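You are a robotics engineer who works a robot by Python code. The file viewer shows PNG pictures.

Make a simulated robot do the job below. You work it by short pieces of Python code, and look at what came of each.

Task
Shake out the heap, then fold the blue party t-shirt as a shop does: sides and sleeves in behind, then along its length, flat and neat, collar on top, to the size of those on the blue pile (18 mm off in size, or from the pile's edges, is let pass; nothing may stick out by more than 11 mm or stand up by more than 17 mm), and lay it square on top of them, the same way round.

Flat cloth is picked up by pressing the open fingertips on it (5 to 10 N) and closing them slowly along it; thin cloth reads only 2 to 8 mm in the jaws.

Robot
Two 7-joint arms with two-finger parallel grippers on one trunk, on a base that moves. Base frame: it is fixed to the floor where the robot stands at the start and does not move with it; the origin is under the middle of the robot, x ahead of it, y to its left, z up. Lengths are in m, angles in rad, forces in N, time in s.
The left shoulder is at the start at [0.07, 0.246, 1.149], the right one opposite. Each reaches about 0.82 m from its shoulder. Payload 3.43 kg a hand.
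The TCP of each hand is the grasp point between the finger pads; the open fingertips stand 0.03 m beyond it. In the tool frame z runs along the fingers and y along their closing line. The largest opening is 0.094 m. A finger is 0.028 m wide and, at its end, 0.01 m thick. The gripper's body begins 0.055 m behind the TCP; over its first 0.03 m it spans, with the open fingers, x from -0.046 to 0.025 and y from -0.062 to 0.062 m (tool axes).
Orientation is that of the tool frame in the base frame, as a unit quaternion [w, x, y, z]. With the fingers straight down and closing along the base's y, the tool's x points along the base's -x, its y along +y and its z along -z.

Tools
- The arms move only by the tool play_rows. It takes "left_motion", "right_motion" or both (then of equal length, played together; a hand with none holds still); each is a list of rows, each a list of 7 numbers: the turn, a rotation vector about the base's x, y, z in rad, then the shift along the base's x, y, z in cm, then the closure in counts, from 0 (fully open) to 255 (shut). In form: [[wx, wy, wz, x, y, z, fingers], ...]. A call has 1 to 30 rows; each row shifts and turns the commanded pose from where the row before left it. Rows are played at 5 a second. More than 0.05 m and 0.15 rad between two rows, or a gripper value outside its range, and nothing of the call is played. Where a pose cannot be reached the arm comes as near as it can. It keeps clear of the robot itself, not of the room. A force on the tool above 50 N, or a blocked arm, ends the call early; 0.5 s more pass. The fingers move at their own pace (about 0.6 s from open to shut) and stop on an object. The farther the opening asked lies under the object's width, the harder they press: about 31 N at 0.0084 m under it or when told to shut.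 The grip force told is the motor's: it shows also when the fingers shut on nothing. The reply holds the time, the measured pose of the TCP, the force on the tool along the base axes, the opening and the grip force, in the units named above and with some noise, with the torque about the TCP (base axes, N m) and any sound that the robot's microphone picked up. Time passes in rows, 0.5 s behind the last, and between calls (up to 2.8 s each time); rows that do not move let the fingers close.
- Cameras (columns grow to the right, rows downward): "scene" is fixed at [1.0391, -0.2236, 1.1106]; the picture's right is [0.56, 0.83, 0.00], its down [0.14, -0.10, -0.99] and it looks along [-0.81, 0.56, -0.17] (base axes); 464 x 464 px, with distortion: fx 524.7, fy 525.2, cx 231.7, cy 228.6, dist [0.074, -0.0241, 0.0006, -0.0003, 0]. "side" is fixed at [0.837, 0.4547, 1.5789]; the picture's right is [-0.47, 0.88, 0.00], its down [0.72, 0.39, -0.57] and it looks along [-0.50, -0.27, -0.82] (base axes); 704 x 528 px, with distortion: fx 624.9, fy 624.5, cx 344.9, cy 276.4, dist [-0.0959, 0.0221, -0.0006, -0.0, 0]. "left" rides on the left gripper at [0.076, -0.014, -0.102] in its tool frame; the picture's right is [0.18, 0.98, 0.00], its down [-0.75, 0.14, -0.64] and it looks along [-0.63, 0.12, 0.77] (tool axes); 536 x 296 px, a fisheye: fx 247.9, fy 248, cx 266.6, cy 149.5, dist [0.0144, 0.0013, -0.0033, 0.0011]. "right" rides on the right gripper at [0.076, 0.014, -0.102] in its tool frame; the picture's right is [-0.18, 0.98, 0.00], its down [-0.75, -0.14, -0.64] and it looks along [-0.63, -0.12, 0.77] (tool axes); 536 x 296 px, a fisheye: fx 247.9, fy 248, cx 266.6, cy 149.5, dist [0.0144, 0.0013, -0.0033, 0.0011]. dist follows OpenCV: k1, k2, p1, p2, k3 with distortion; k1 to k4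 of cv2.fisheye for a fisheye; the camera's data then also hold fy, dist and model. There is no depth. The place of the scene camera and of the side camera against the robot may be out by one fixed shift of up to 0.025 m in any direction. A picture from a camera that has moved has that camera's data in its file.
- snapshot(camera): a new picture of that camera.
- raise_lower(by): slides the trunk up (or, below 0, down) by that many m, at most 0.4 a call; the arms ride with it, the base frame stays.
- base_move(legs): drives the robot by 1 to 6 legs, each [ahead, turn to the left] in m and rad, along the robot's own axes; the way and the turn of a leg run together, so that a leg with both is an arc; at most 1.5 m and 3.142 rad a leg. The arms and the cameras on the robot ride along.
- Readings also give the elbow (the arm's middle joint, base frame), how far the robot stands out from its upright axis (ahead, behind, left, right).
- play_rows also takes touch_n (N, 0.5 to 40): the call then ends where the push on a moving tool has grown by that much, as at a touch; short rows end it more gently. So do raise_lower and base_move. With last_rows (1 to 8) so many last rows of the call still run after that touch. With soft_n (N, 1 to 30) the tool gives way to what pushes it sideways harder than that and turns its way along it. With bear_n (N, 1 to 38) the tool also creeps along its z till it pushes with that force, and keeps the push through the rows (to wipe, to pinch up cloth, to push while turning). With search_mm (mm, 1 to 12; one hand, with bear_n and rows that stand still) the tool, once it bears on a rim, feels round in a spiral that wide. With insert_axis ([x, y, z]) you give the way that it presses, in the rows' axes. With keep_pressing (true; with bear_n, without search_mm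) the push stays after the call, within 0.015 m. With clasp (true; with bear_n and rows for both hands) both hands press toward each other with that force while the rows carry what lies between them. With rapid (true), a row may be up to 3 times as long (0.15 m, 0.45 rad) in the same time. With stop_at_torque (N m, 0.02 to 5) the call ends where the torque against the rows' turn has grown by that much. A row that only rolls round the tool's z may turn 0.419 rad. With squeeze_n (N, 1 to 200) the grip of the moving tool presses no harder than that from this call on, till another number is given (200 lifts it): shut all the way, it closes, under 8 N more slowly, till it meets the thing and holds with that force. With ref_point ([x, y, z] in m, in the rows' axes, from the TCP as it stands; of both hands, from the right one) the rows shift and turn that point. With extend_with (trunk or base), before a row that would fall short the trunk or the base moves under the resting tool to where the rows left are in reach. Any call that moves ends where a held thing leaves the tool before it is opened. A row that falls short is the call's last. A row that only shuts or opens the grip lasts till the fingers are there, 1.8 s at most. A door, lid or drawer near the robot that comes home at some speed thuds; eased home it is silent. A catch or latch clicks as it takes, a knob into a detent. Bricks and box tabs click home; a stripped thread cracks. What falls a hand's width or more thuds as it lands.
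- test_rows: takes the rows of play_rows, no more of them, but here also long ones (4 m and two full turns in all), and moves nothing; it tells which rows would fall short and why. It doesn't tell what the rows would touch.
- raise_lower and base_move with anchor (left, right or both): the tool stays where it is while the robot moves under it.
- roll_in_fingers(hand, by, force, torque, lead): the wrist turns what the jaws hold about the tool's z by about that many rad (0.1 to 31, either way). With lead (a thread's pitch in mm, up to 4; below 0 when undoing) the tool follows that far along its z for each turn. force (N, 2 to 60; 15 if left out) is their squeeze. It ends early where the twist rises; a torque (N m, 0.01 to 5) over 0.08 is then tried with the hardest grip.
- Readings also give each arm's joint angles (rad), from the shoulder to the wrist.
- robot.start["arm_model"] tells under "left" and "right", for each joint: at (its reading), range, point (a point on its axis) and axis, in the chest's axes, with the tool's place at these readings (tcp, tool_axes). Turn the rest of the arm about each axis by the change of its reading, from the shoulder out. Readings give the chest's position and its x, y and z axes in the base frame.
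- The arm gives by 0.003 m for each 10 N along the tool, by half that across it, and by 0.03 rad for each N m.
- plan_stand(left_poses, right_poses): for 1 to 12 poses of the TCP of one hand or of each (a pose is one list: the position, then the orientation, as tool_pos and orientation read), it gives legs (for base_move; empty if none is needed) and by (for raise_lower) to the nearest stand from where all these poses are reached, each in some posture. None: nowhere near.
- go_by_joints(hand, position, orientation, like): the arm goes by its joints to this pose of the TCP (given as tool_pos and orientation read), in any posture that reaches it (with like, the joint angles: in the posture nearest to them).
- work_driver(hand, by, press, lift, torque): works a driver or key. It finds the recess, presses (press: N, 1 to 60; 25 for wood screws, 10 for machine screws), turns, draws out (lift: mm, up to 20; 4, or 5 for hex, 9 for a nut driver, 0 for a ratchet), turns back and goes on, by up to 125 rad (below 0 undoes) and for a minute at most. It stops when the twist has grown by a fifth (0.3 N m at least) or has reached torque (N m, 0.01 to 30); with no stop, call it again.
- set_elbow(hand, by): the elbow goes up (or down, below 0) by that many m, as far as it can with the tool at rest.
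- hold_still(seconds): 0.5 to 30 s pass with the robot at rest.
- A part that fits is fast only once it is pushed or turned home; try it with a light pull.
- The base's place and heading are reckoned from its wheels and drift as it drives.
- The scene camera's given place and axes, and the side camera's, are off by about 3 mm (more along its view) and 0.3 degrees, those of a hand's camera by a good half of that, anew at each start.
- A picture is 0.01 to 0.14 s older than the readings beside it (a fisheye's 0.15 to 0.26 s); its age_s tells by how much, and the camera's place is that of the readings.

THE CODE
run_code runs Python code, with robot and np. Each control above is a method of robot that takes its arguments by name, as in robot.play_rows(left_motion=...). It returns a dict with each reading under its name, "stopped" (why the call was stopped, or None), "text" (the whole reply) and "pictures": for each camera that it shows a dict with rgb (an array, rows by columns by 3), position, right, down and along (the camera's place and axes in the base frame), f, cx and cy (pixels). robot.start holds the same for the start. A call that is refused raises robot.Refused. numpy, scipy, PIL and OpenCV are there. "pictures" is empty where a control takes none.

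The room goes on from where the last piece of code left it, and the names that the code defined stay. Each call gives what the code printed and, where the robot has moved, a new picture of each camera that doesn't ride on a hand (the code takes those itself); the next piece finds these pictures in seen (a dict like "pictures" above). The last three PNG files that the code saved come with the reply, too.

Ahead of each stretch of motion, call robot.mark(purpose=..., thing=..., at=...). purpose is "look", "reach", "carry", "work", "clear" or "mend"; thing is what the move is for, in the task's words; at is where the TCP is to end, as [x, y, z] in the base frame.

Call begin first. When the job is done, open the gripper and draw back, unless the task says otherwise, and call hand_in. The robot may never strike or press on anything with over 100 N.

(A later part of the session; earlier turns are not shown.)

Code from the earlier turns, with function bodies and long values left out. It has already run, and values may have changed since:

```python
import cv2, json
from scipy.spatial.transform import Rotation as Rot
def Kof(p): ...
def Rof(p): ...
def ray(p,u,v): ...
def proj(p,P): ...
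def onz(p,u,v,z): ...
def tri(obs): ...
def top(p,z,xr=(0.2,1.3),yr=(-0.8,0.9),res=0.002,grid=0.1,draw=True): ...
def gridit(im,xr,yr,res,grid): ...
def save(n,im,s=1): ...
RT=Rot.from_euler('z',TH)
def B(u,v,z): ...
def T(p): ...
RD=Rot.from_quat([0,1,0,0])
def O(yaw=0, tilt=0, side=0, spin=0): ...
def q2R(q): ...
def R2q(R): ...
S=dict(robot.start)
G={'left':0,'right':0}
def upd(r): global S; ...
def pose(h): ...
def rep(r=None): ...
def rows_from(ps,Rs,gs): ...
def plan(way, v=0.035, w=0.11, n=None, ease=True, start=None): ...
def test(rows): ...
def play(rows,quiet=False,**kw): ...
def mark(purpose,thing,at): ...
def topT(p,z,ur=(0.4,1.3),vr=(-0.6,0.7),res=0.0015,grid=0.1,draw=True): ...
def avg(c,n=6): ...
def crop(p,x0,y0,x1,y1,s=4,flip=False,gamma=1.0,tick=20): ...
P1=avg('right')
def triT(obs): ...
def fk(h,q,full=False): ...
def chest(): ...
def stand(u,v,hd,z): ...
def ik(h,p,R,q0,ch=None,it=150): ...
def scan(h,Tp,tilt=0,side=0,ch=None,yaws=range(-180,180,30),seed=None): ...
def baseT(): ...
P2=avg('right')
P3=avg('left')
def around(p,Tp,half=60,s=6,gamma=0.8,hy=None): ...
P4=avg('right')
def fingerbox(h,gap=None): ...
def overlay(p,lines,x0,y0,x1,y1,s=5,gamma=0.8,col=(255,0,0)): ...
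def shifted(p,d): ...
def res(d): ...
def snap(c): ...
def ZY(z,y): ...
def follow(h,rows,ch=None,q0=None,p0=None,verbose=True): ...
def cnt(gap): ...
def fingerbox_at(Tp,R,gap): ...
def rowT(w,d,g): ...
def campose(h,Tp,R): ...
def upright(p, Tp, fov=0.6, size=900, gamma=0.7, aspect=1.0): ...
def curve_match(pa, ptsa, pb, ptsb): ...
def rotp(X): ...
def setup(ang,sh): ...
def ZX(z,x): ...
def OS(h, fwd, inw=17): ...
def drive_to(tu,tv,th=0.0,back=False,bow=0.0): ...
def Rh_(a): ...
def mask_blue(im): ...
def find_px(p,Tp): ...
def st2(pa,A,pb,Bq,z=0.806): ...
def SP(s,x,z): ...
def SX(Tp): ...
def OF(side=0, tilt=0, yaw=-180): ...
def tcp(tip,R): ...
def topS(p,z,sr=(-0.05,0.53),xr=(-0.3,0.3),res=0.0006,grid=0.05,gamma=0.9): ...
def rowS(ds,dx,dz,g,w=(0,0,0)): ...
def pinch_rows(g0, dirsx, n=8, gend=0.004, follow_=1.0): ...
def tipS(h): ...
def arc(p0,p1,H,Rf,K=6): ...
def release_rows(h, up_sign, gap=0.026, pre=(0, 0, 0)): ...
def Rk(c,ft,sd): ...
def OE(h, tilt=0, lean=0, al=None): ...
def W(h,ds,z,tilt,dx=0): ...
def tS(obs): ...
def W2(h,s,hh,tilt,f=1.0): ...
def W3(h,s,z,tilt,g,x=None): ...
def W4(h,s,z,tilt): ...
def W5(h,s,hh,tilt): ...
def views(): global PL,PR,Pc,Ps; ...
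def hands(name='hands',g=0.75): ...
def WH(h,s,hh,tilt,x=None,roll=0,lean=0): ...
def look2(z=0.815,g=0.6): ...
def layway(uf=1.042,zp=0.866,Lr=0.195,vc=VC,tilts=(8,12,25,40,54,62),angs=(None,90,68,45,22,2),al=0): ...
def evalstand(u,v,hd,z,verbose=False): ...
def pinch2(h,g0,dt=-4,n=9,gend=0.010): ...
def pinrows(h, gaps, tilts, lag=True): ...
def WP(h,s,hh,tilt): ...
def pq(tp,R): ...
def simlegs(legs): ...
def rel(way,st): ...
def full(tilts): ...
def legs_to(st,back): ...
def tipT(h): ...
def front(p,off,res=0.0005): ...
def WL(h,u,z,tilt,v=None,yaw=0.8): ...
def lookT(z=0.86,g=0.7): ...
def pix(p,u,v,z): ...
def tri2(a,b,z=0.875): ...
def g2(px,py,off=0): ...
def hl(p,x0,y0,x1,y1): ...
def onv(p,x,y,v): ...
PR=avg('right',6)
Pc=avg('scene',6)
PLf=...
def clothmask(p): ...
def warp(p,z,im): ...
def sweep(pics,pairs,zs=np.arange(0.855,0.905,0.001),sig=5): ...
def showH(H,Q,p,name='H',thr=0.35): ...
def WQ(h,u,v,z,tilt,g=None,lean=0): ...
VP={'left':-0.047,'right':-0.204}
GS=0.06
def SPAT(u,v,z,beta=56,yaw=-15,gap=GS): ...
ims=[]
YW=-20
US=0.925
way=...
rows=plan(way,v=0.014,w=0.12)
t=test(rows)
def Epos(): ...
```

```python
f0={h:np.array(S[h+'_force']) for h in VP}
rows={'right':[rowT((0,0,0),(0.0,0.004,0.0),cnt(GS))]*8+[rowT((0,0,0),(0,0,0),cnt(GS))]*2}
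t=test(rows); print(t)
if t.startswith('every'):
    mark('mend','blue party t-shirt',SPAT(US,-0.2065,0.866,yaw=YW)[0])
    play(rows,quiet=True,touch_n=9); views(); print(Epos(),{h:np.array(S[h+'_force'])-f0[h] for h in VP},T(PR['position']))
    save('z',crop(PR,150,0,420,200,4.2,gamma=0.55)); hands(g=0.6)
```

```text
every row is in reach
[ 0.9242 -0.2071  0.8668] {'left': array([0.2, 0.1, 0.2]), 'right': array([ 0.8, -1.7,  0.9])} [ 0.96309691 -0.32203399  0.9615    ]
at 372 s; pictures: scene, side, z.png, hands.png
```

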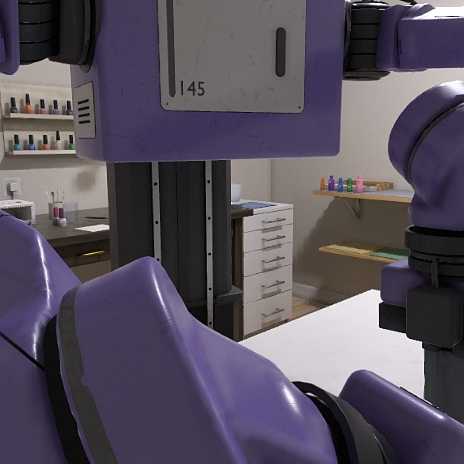

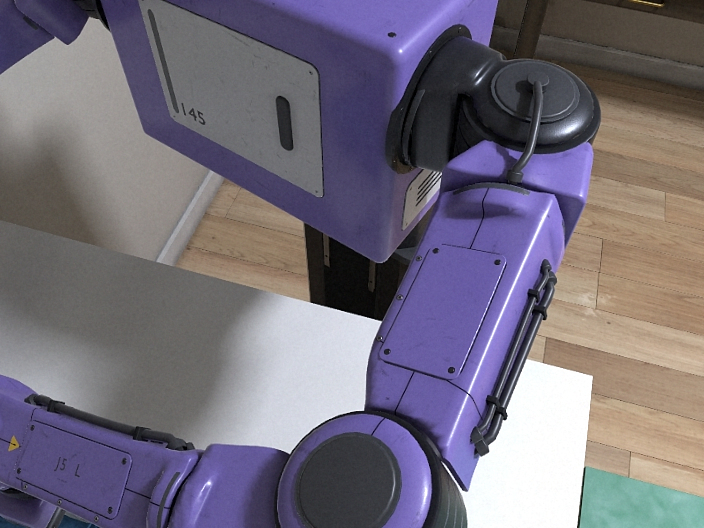

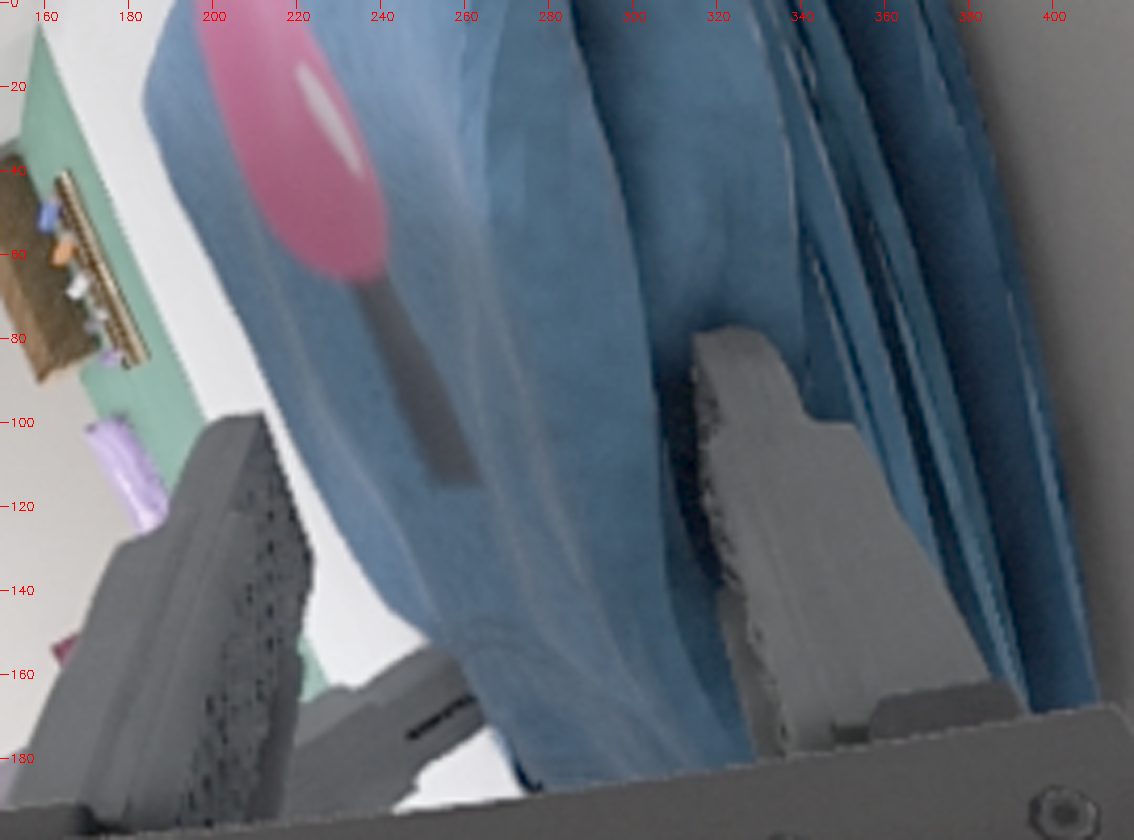

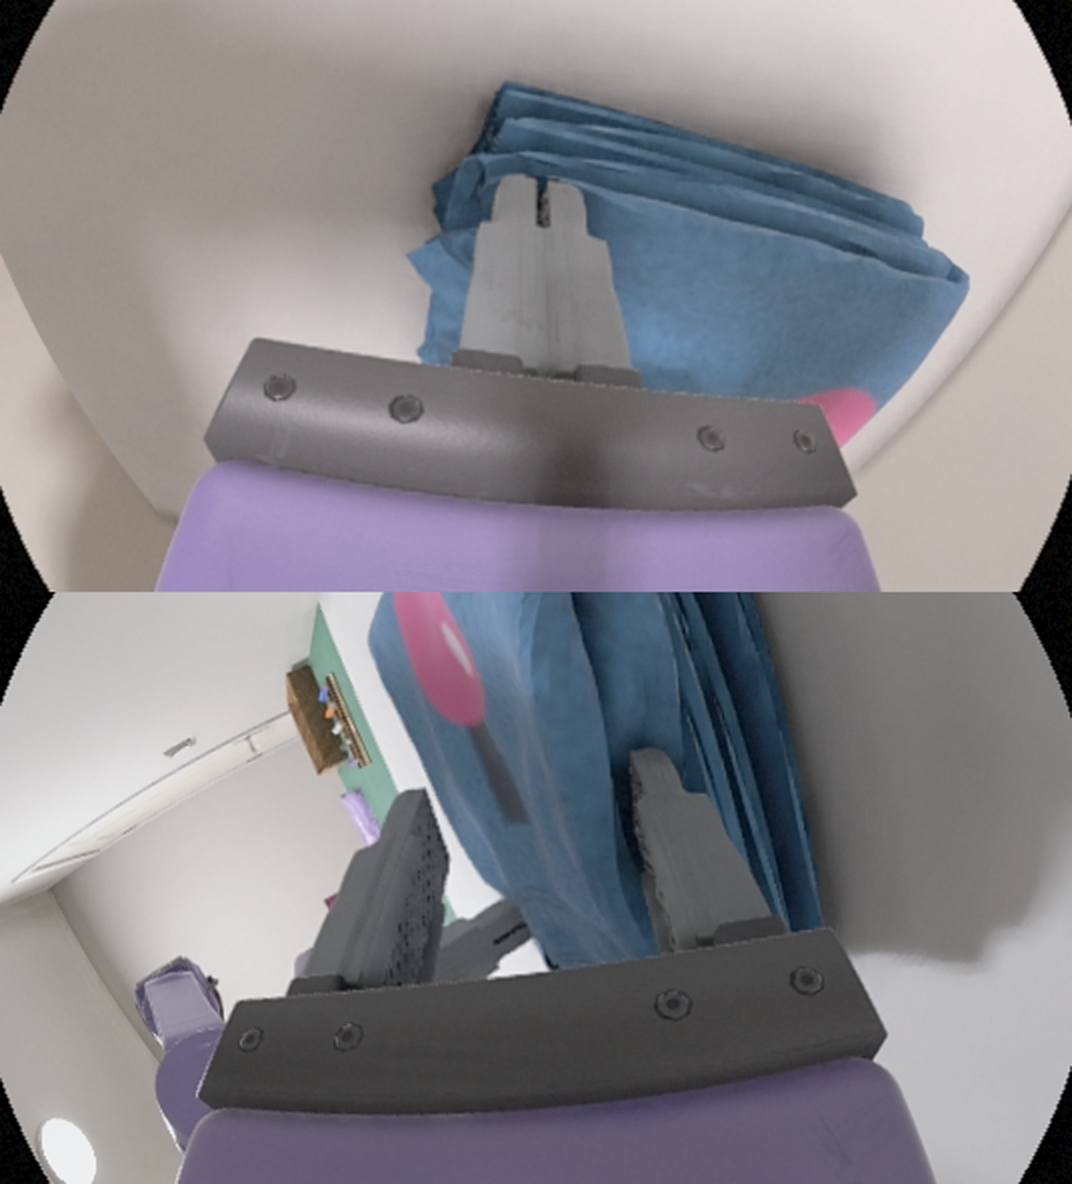

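```python
for x,y in [(327,0),(335,20),(339,45),(341,65),(342,85)]: print('H edge',[T(onz(PR,x,y,z)).round(4).tolist() for z in (0.862,0.866)])
for x,y in [(338,20),(346,55),(354,85),(372,130)]: print('pile edge',[T(onz(PR,x,y,z)).round(4).tolist() for z in (0.850,0.856)])
for x,y in [(285,0),(297,40),(304,80),(308,130)]: print('T edge',[T(onz(PR,x,y,z)).round(4).tolist() for z in (0.885,0.895)])
```

```text
H edge [[0.9793, -0.2262, 0.862], [0.9787, -0.23, 0.866]]
H edge [[0.9677, -0.2266, 0.862], [0.9675, -0.2305, 0.866]]
H edge [[0.9541, -0.2234, 0.862], [0.9545, -0.2274, 0.866]]
H edge [[0.9428, -0.2201, 0.862], [0.9436, -0.2242, 0.866]]
H edge [[0.9309, -0.2161, 0.862], [0.9322, -0.2203, 0.866]]
pile edge [[0.9677, -0.2174, 0.85], [0.9675, -0.2231, 0.856]]
pile edge [[0.9462, -0.2146, 0.85], [0.9471, -0.2204, 0.856]]
pile edge [[0.9267, -0.214, 0.85], [0.9287, -0.2198, 0.856]]
pile edge [[0.8961, -0.22, 0.85], [0.8997, -0.2255, 0.856]]
T edge [[0.9846, -0.222, 0.885], [0.9818, -0.235, 0.895]]
T edge [[0.9636, -0.2194, 0.885], [0.9636, -0.2328, 0.895]]
T edge [[0.9423, -0.2133, 0.885], [0.945, -0.2275, 0.895]]
T edge [[0.9107, -0.2006, 0.885], [0.9175, -0.2165, 0.895]]
at 372 s; pictures: none, as the robot has not moved
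```

```python
g=cnt(GS)
play({'right':[rowT((0,0,0),(0,0,-0.0015),g)]*2+[rowT((0,0,0),(0,0,0),g)]*3},quiet=True)
print(Epos(),np.array(S['right_force'])-f0['right'])
way={'right':[SPAT(US-0.002,-0.213,0.879,yaw=YW),SPAT(US-0.008,-0.240,0.893,yaw=YW),SPAT(0.915,-0.255,0.925,40,YW),WQ('right',0.93,-0.208,0.935,1,cnt(0.04))],
     'left':[WQ('left',0.840,-0.046,0.875,2,250),WQ('left',0.840,-0.046,0.90,2,250),WQ('left',0.87,-0.046,0.93,2,250),WQ('left',0.95,-0.05,0.945,2,cnt(0.004))]}
rows=plan(way,v=0.010,w=0.12); t=test(rows); print(len(rows['left']),t)
if t.startswith('every'):
    play(rows,quiet=True); robot.snapshot(camera='left'); lookT(0.872); PLm,PRm=avg('left',10),avg('right',10)
```

```text
[ 0.9244 -0.2069  0.8659] [ 0.  -1.8  7.2]
22 every row is in reach
[ 0.9502 -0.0503  0.9429] [ 0.9305 -0.2081  0.932 ] 0.0042 0.0413 [ 0.624 -0.333  1.232] [0.3736, 0.1689, 1.2417]
at 378 s; pictures: scene, side, hands.png, tops.png
```

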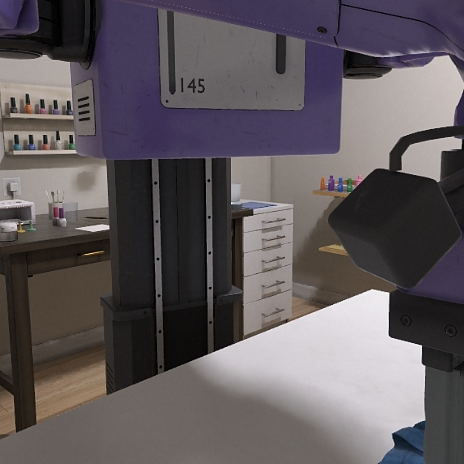

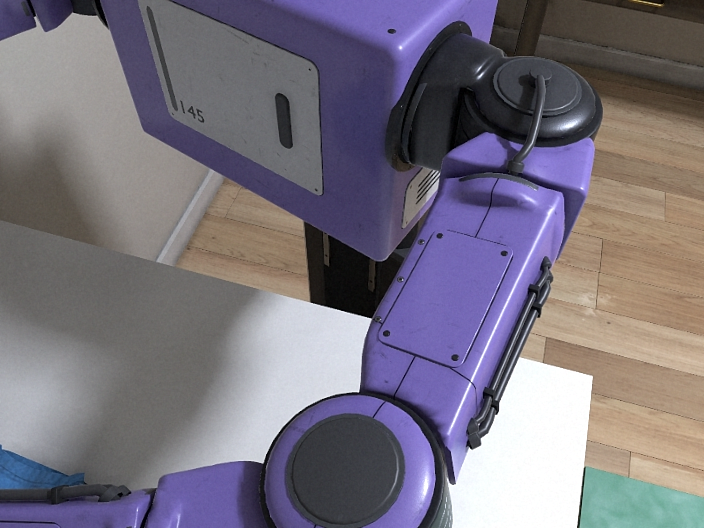

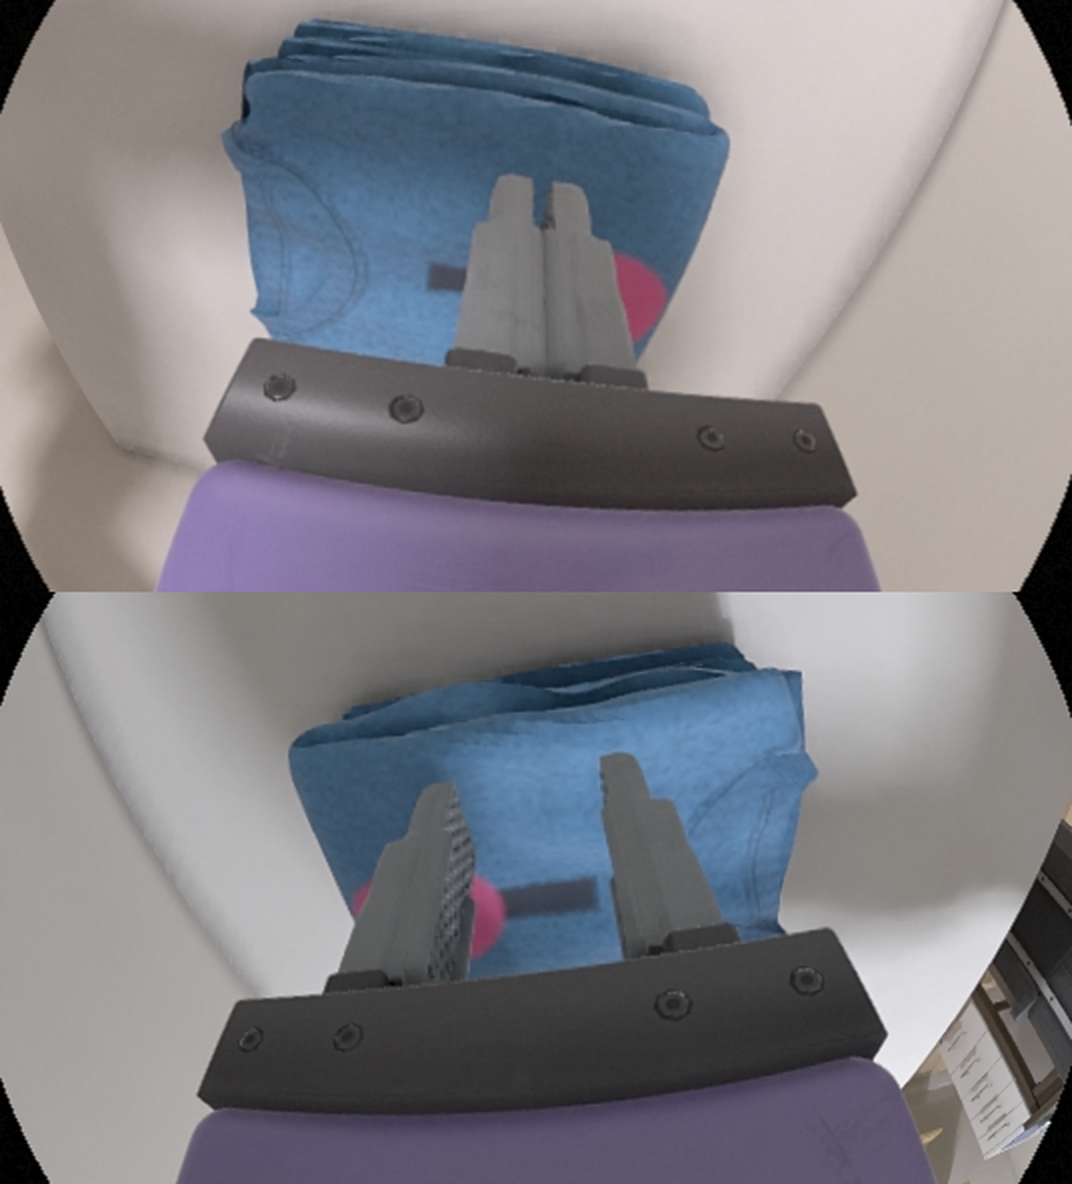

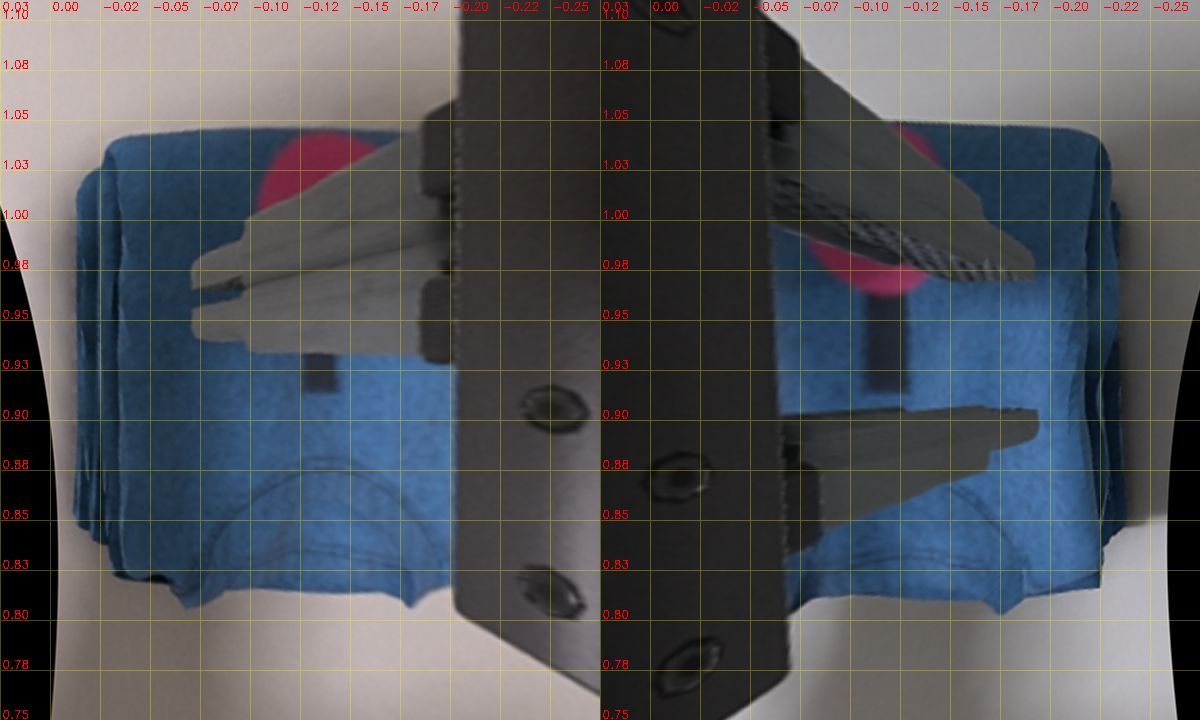

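```python
g=cnt(0.04)
for vl,ln in [(-0.105,8),(-0.095,8),(-0.085,5)]:
    way={'right':[WQ('right',0.935,-0.204,0.905,0,g),WQ('right',0.935,-0.204,0.8725,0,g)],
         'left':[WQ('left',1.012,vl,0.915,4,250,ln),WQ('left',1.018,vl,0.8725,4,250,ln)]}
    rows=plan(way,v=0.014); t=test(rows); print(vl,t[:200])
    if t.startswith('every'): break
if t.startswith('every'):
    mark('work','blue party t-shirt',way['right'][-1][0])
    f0={h:np.array(S[h+'_force']) for h in VP}
    play(rows,quiet=True)
    play({h:[[0,0,0,0,0,0,G[h]]]*6 for h in VP},quiet=True,bear_n=9)
    print(tipT('left'),tipT('right'),{h:np.array(S[h+'_force'])-f0[h] for h in VP})
    way={'right':[WQ('right',0.935,-0.204,0.905,0,g),WQ('right',0.965,-0.203,0.965,4,250)],
         'left':[WQ('left',1.018,vl,0.905,4,250,ln),WQ('left',0.965,-0.052,0.965,4,250)]}
    rows=plan(way,v=0.018); t=test(rows); print(t)
    if t.startswith('every'):
        mark('clear','blue party t-shirt',way['right'][-1][0])
        play(rows,quiet=True); robot.snapshot(camera='left'); robot.snapshot(camera='right'); lookT(0.875); PLn,PRn=avg('left',10),avg('right',10)
```

```text
-0.105 every row is in reach
[ 1.0177 -0.1049  0.87  ] [ 0.9339 -0.2032  0.8706] {'left': array([-1.4,  1.1,  9.3]), 'right': array([ 0.5, -1. ,  7.6])}
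every row is in reach
[ 0.9659 -0.0529  0.9605] [ 0.9657 -0.2029  0.9607] 0.0012 0.0072 [ 0.64  -0.31   1.238] [0.3736, 0.1689, 1.2355]
at 386 s; pictures: scene, side, hands.png, tops.png
```

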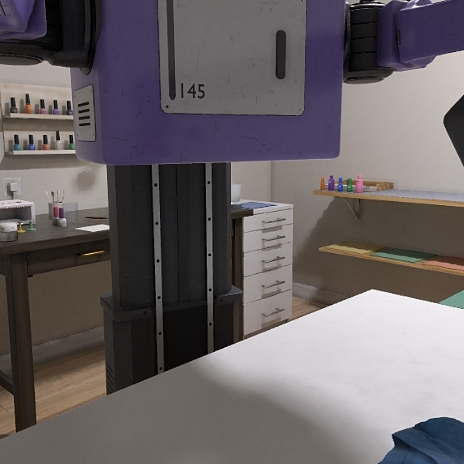

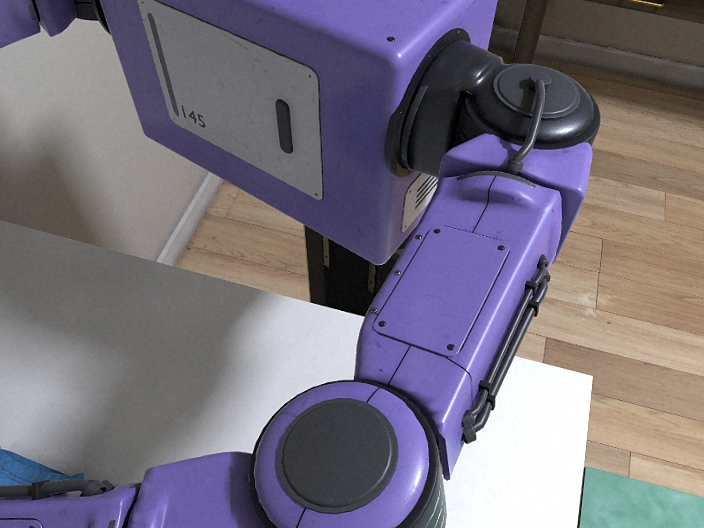

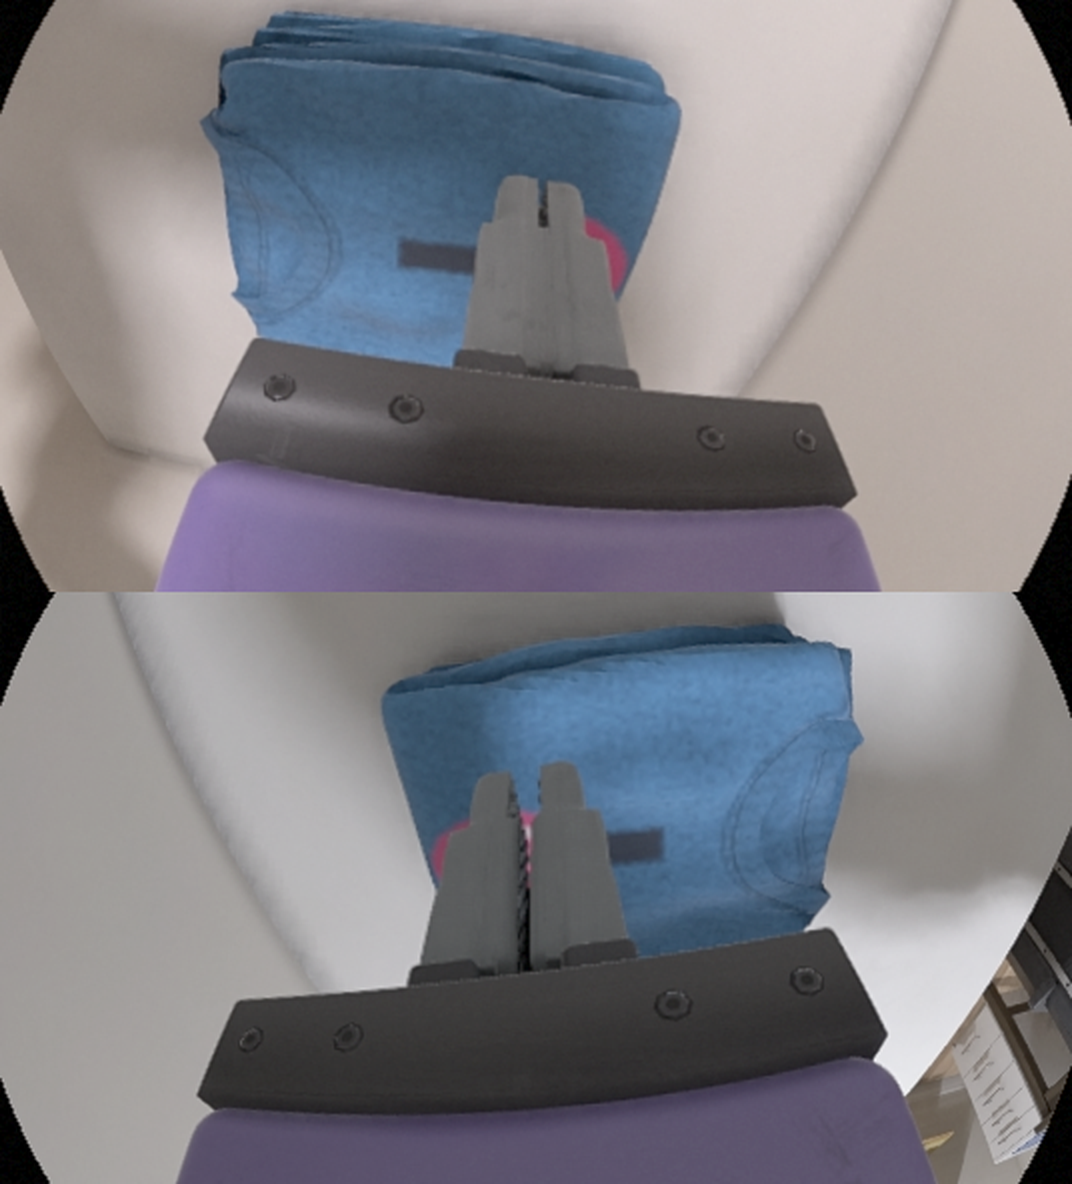

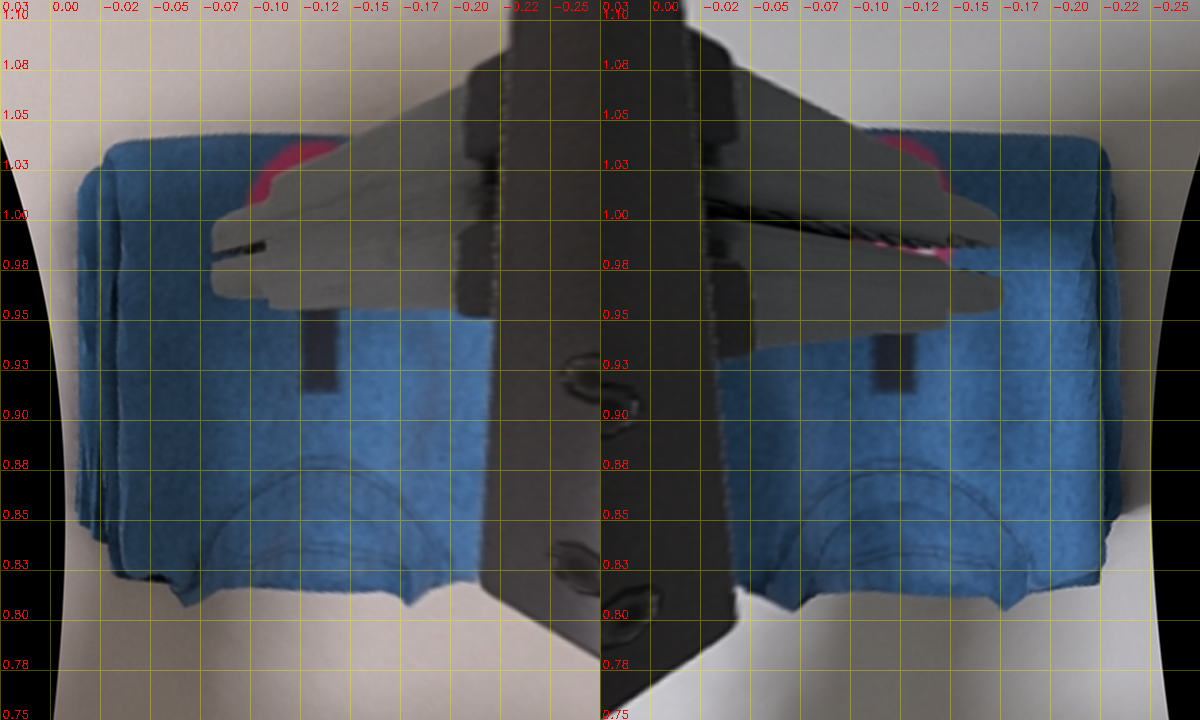

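```python
way={'right':[WQ('right',0.875,-0.205,0.985,10,0)],'left':[WQ('left',0.875,-0.048,0.985,10,0)]}
rows=plan(way,v=0.018); t=test(rows); print(t)
if t.startswith('every'):
    mark('clear','blue party t-shirt',way['right'][-1][0])
    play(rows,quiet=True); avg('left',3); avg('right',3); lookT(0.875); PLo,PRo=avg('left',10),avg('right',10)
    H,Q,C=sweep([PLn,PRn,PLo,PRo],[(0,1),(0,2),(1,3),(2,3)],zs=np.arange(0.86,0.912,0.001))
    H1,Q1,_=sweep([PLn,PRn,PLo,PRo],[(0,2),(1,3)],zs=np.arange(0.86,0.912,0.001))
    save('H',np.hstack([showH(H,Q,PLf,thr=0.3),showH(H1,Q1,PLf)]))
```

```text
every row is in reach
[ 0.8756 -0.0472  0.9842] [ 0.8749 -0.2052  0.9845] 0.094 0.094 [ 0.564 -0.394  1.258] [0.3738, 0.1692, 1.2356]
at 388 s; pictures: scene, side, hands.png, tops.png, H.png
```

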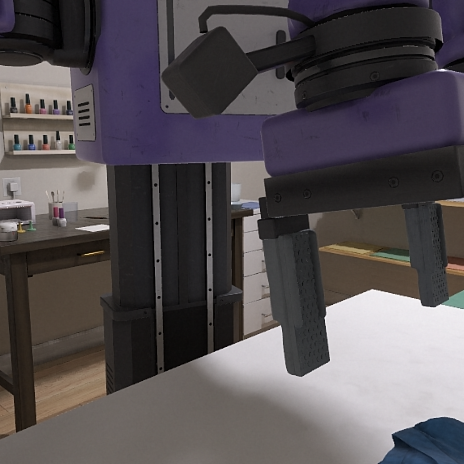

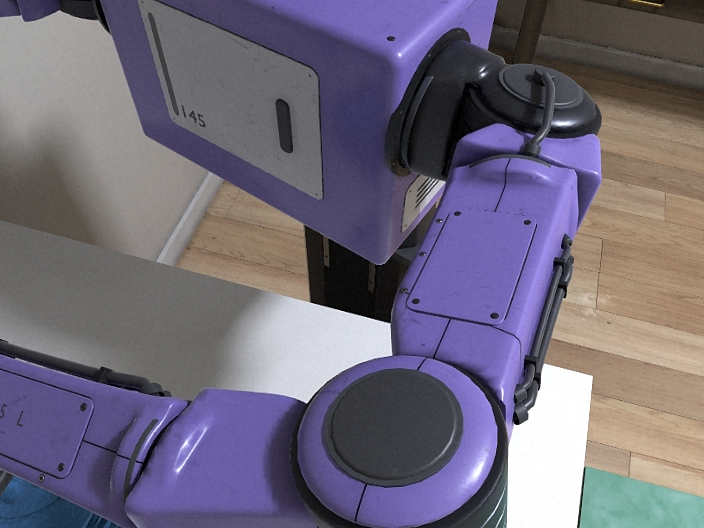

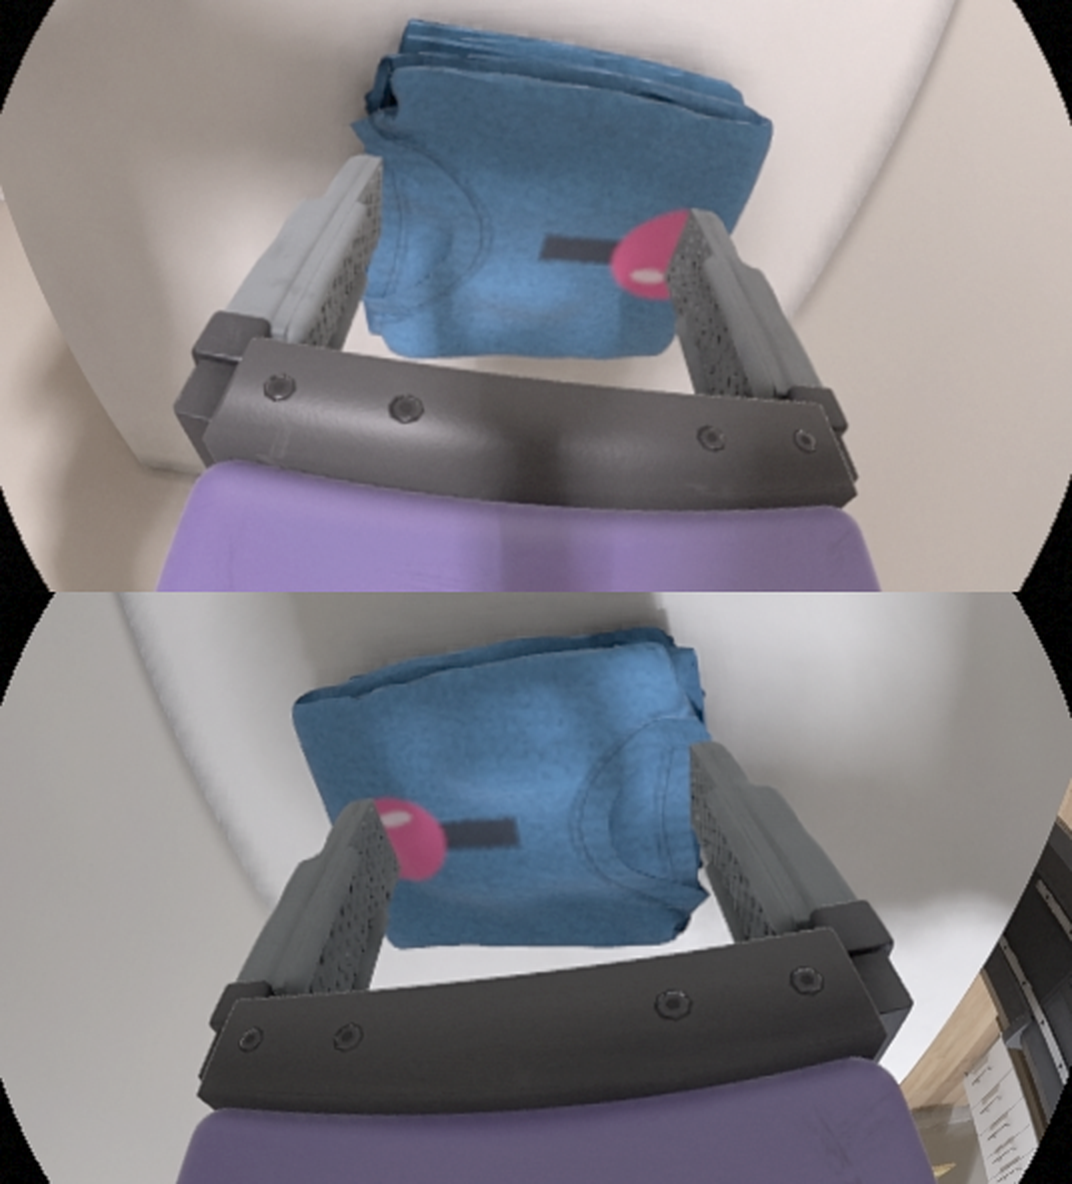

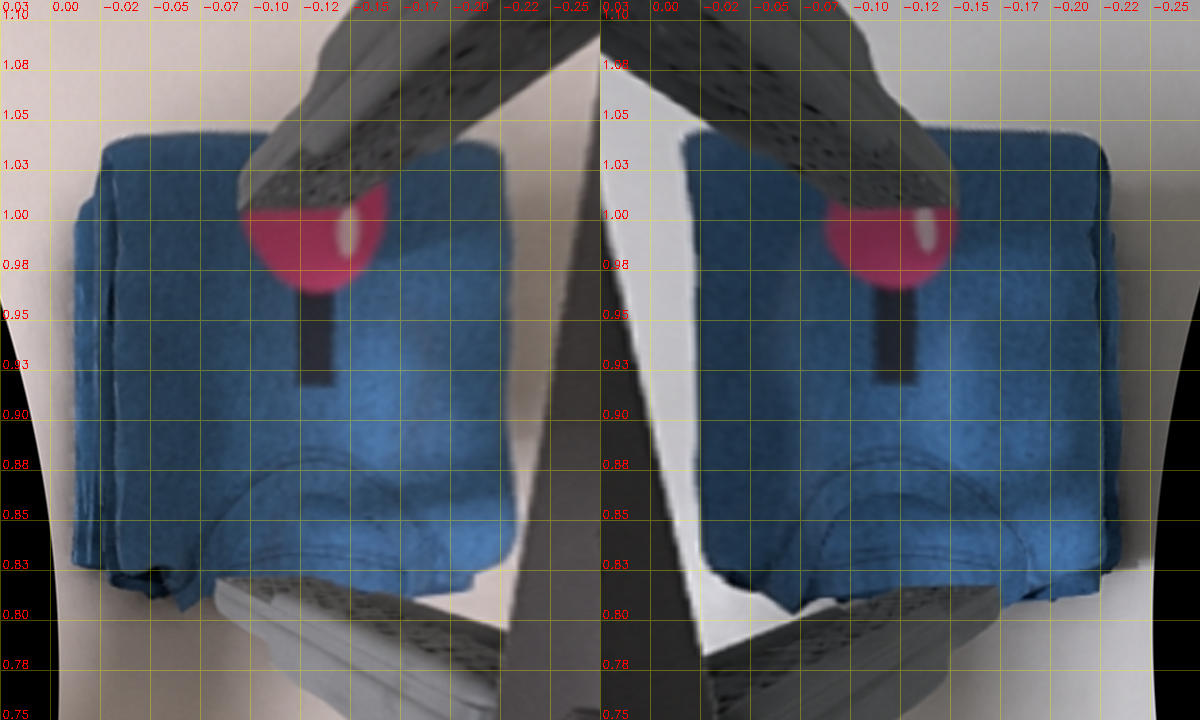

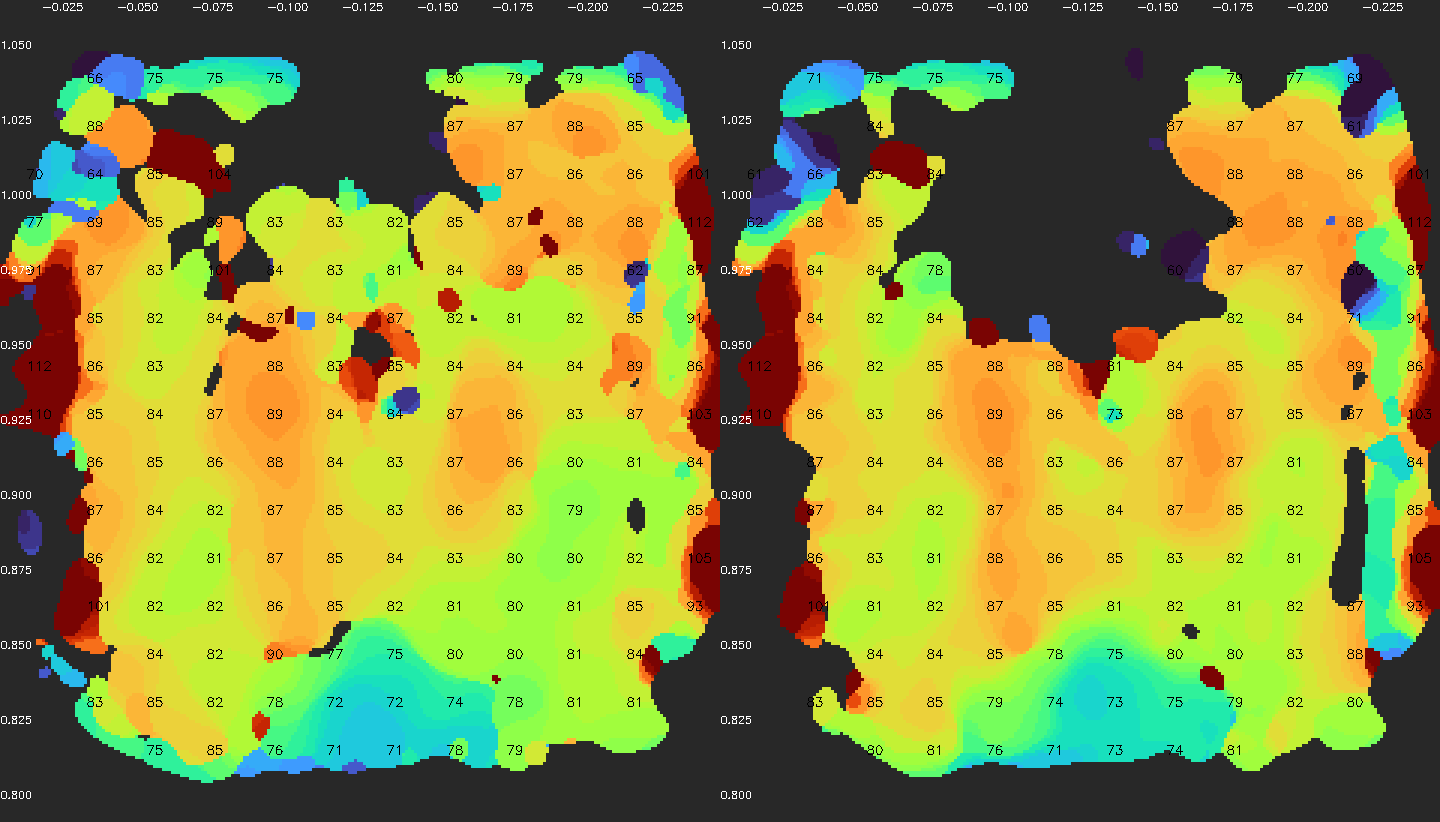

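```python
def g3(p,px,py,off=0): return pix(p,*g2(px,py,off),0.875)
print('tipL',triT([(PLo,*g3(PLo,183,611)),(PRo,*g3(PRo,795,613,600))]),triT([(PLn,*g3(PLn,185,607)),(PRn,*g3(PRn,795,611,600))]))
print('tipR',triT([(PLn,*g3(PLn,409,607)),(PRn,*g3(PRn,1005,611,600))]))
print('stem',triT([(PLo,*g3(PLo,315,386)),(PRo,*g3(PRo,895,386,600))]))
# side edges: the far camera's silhouette against the near camera's edge gives height and place
for nm,a,b in [('L u.99',(118,240),(692,240)),('L u.95',(116,320),(696,320)),('L u.86',(117,500),(699,500)),('R u.99',(513,240),(1094,240)),('R u.94',(512,340),(1100,340)),('R u.86',(516,500),(1104,500))]:
    print(nm,triT([(PLo,*g3(PLo,*a)),(PRo,*g3(PRo,*b,600))]))
for nm,p,px,py,off in [('lower R',PRn,1116,300,600),('lower R fold',PRn,1110,180,600),('hem R',PRo,1098,596,600),('lower L',PLo,97,400,0),('hem L',PLo,110,585,0)]:
    print(nm,T(onz(p,*g3(p,px,py,off),0.868)).round(4))
for nm,p,px,py,off in [('fold L',PLn,140,142,0),('fold mid',PLn,270,134,0),('fold R',PRn,1060,136,600),('fold mid',PRn,900,130,600)]:
    print(nm,T(onz(p,*g3(p,px,py,off),0.875)).round(4))
save('sc',crop(avg('scene',5),370,400,464,464,10,gamma=0.5,tick=10))
```

```text
tipL (array([ 0.8033, -0.0684,  0.8703]), [0.0005, 0.0005]) (array([ 0.803 , -0.0693,  0.8712]), [0.0009, 0.0009])
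tipR (array([ 0.8065, -0.1784,  0.8766]), [0.0008, 0.0008])
stem (array([ 0.9145, -0.1275,  0.8824]), [0.0, 0.0])
L u.99 (array([ 0.9839, -0.0315,  0.8846]), [0.0, 0.0])
L u.95 (array([ 0.9465, -0.0311,  0.8824]), [0.0, 0.0])
L u.86 (array([ 0.8594, -0.0318,  0.8817]), [0.0, 0.0])
R u.99 (array([ 0.9855, -0.2238,  0.8821]), [0.0, 0.0])
R u.94 (array([ 0.9381, -0.2261,  0.8795]), [0.0, 0.0])
R u.86 (array([ 0.8596, -0.228 ,  0.8795]), [0.0, 0.0])
lower R [ 0.9605 -0.2315  0.868 ]
lower R fold [ 1.0225 -0.2284  0.868 ]
hem R [ 0.8112 -0.2223  0.868 ]
lower L [ 0.9121 -0.0251  0.868 ]
hem L [ 0.8169 -0.0317  0.868 ]
fold L [ 1.039 -0.045  0.875]
fold mid [ 1.043 -0.11   0.875]
fold R [ 1.042 -0.205  0.875]
fold mid [ 1.045 -0.125  0.875]
at 388 s; pictures: sc.png
```

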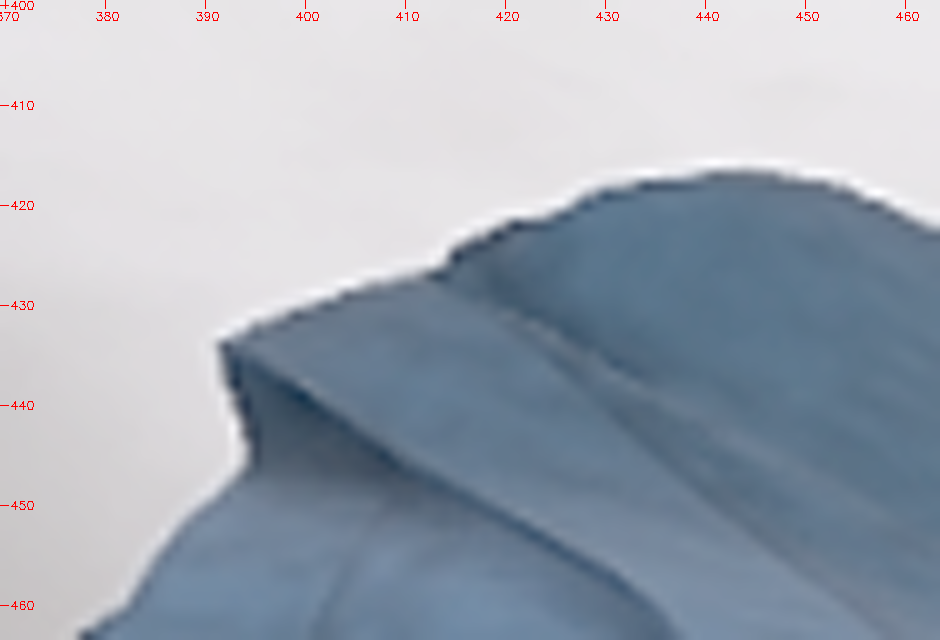

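```python
way={'right':[WQ('right',0.775,-0.175,1.04,8,0)],'left':[WQ('left',0.775,0.0,1.04,8,0)]}
rows=plan(way,v=0.022); t=test(rows); print(t); follow('right',rows['right'])
if t.startswith('every'):
    mark('clear','blue party t-shirt',way['right'][-1][0])
    r=play(rows,quiet=True); lookT(0.878); print(r['stopped'],S['left_force'],S['right_force'])
```

```text
every row is in reach
right err 0.0002 q [1.84 0.87 1.36 2.13 1.1  1.67 1.97] elbow [ 0.52 -0.42  1.28]
[ 7.7450e-01 -1.0000e-03  1.0402e+00] [ 0.7753 -0.1751  1.0405] 0.094 0.094 [ 0.515 -0.42   1.285] [0.3733, 0.169, 1.2356]
None [0.1, -0.6, -0.9] [-0.4, -0.5, 0.0]
at 390 s; pictures: scene, side, hands.png, tops.png
```

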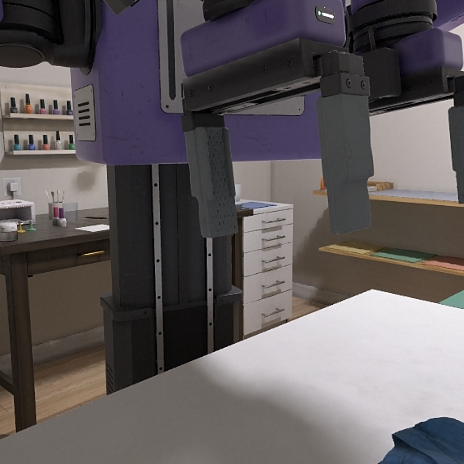

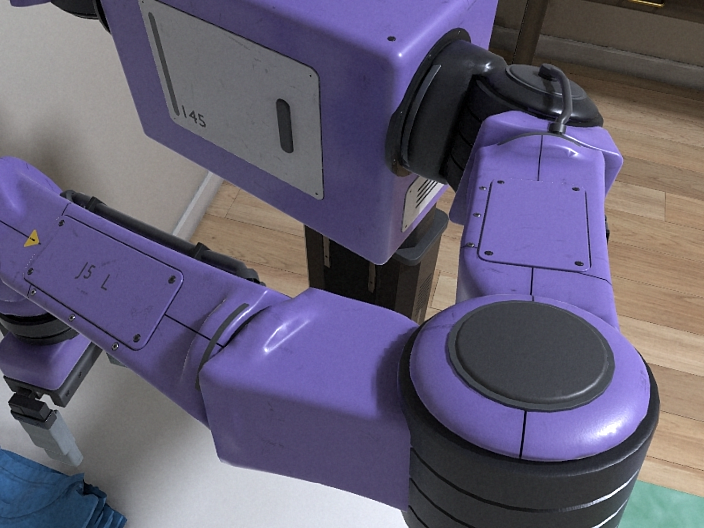

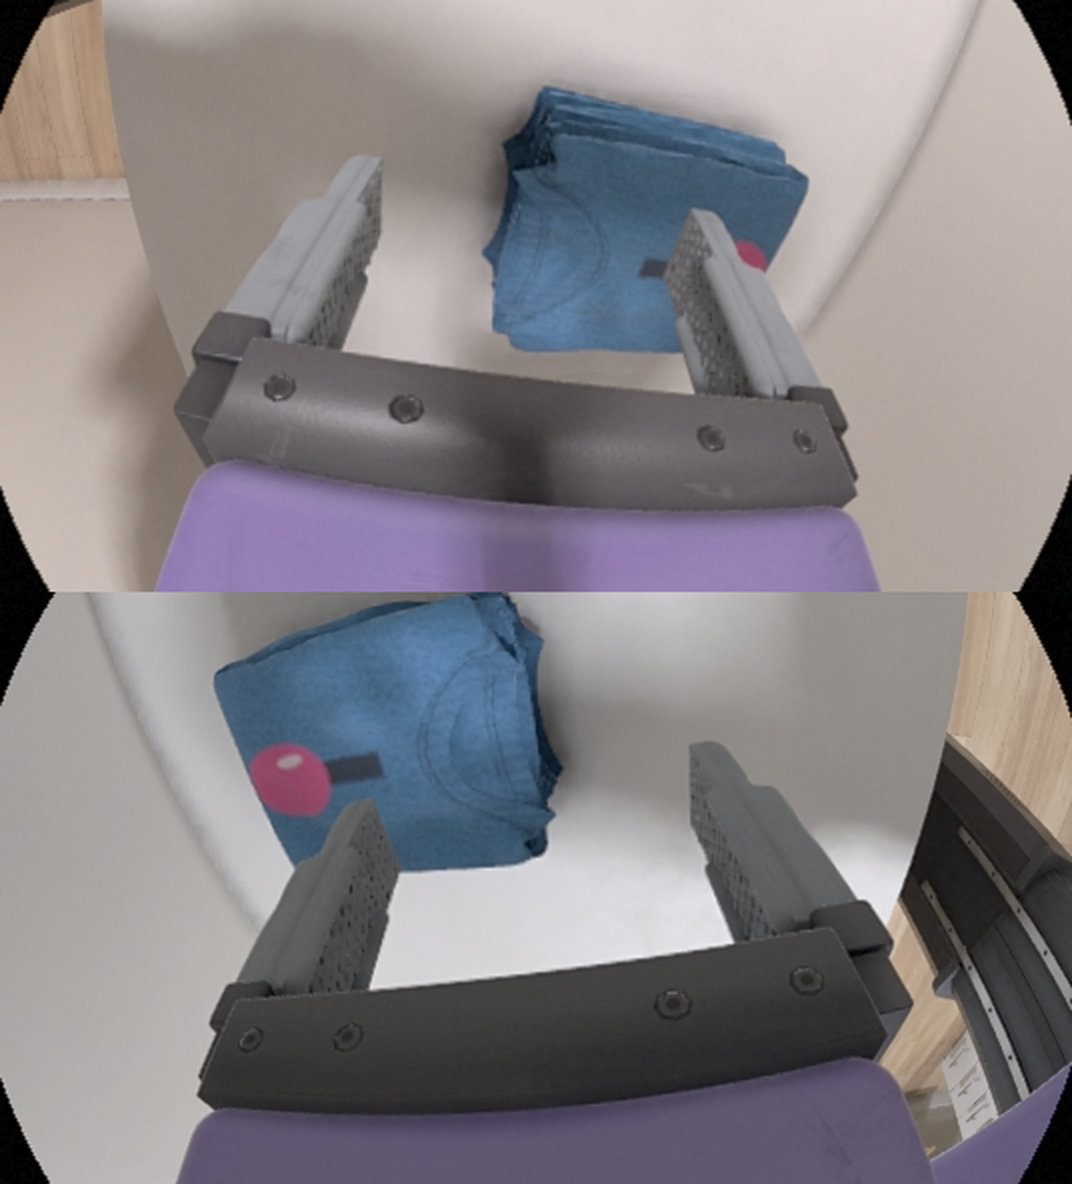

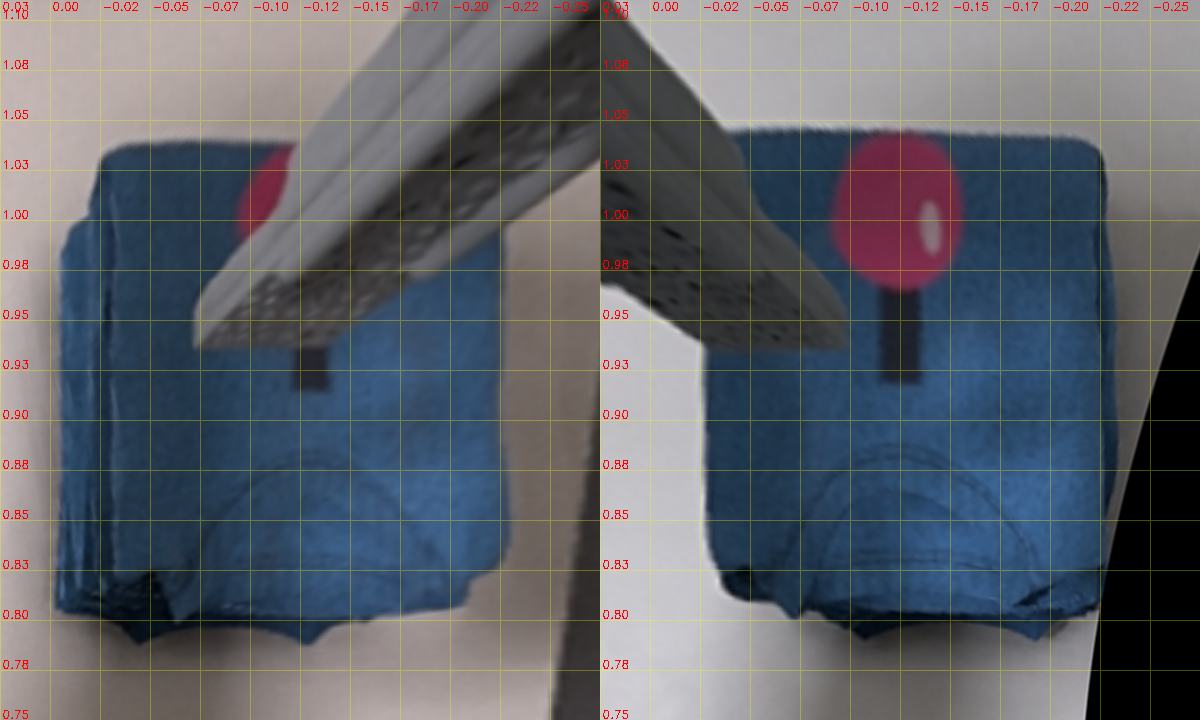

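Request:
hand_in()

```text
Handed in.
```

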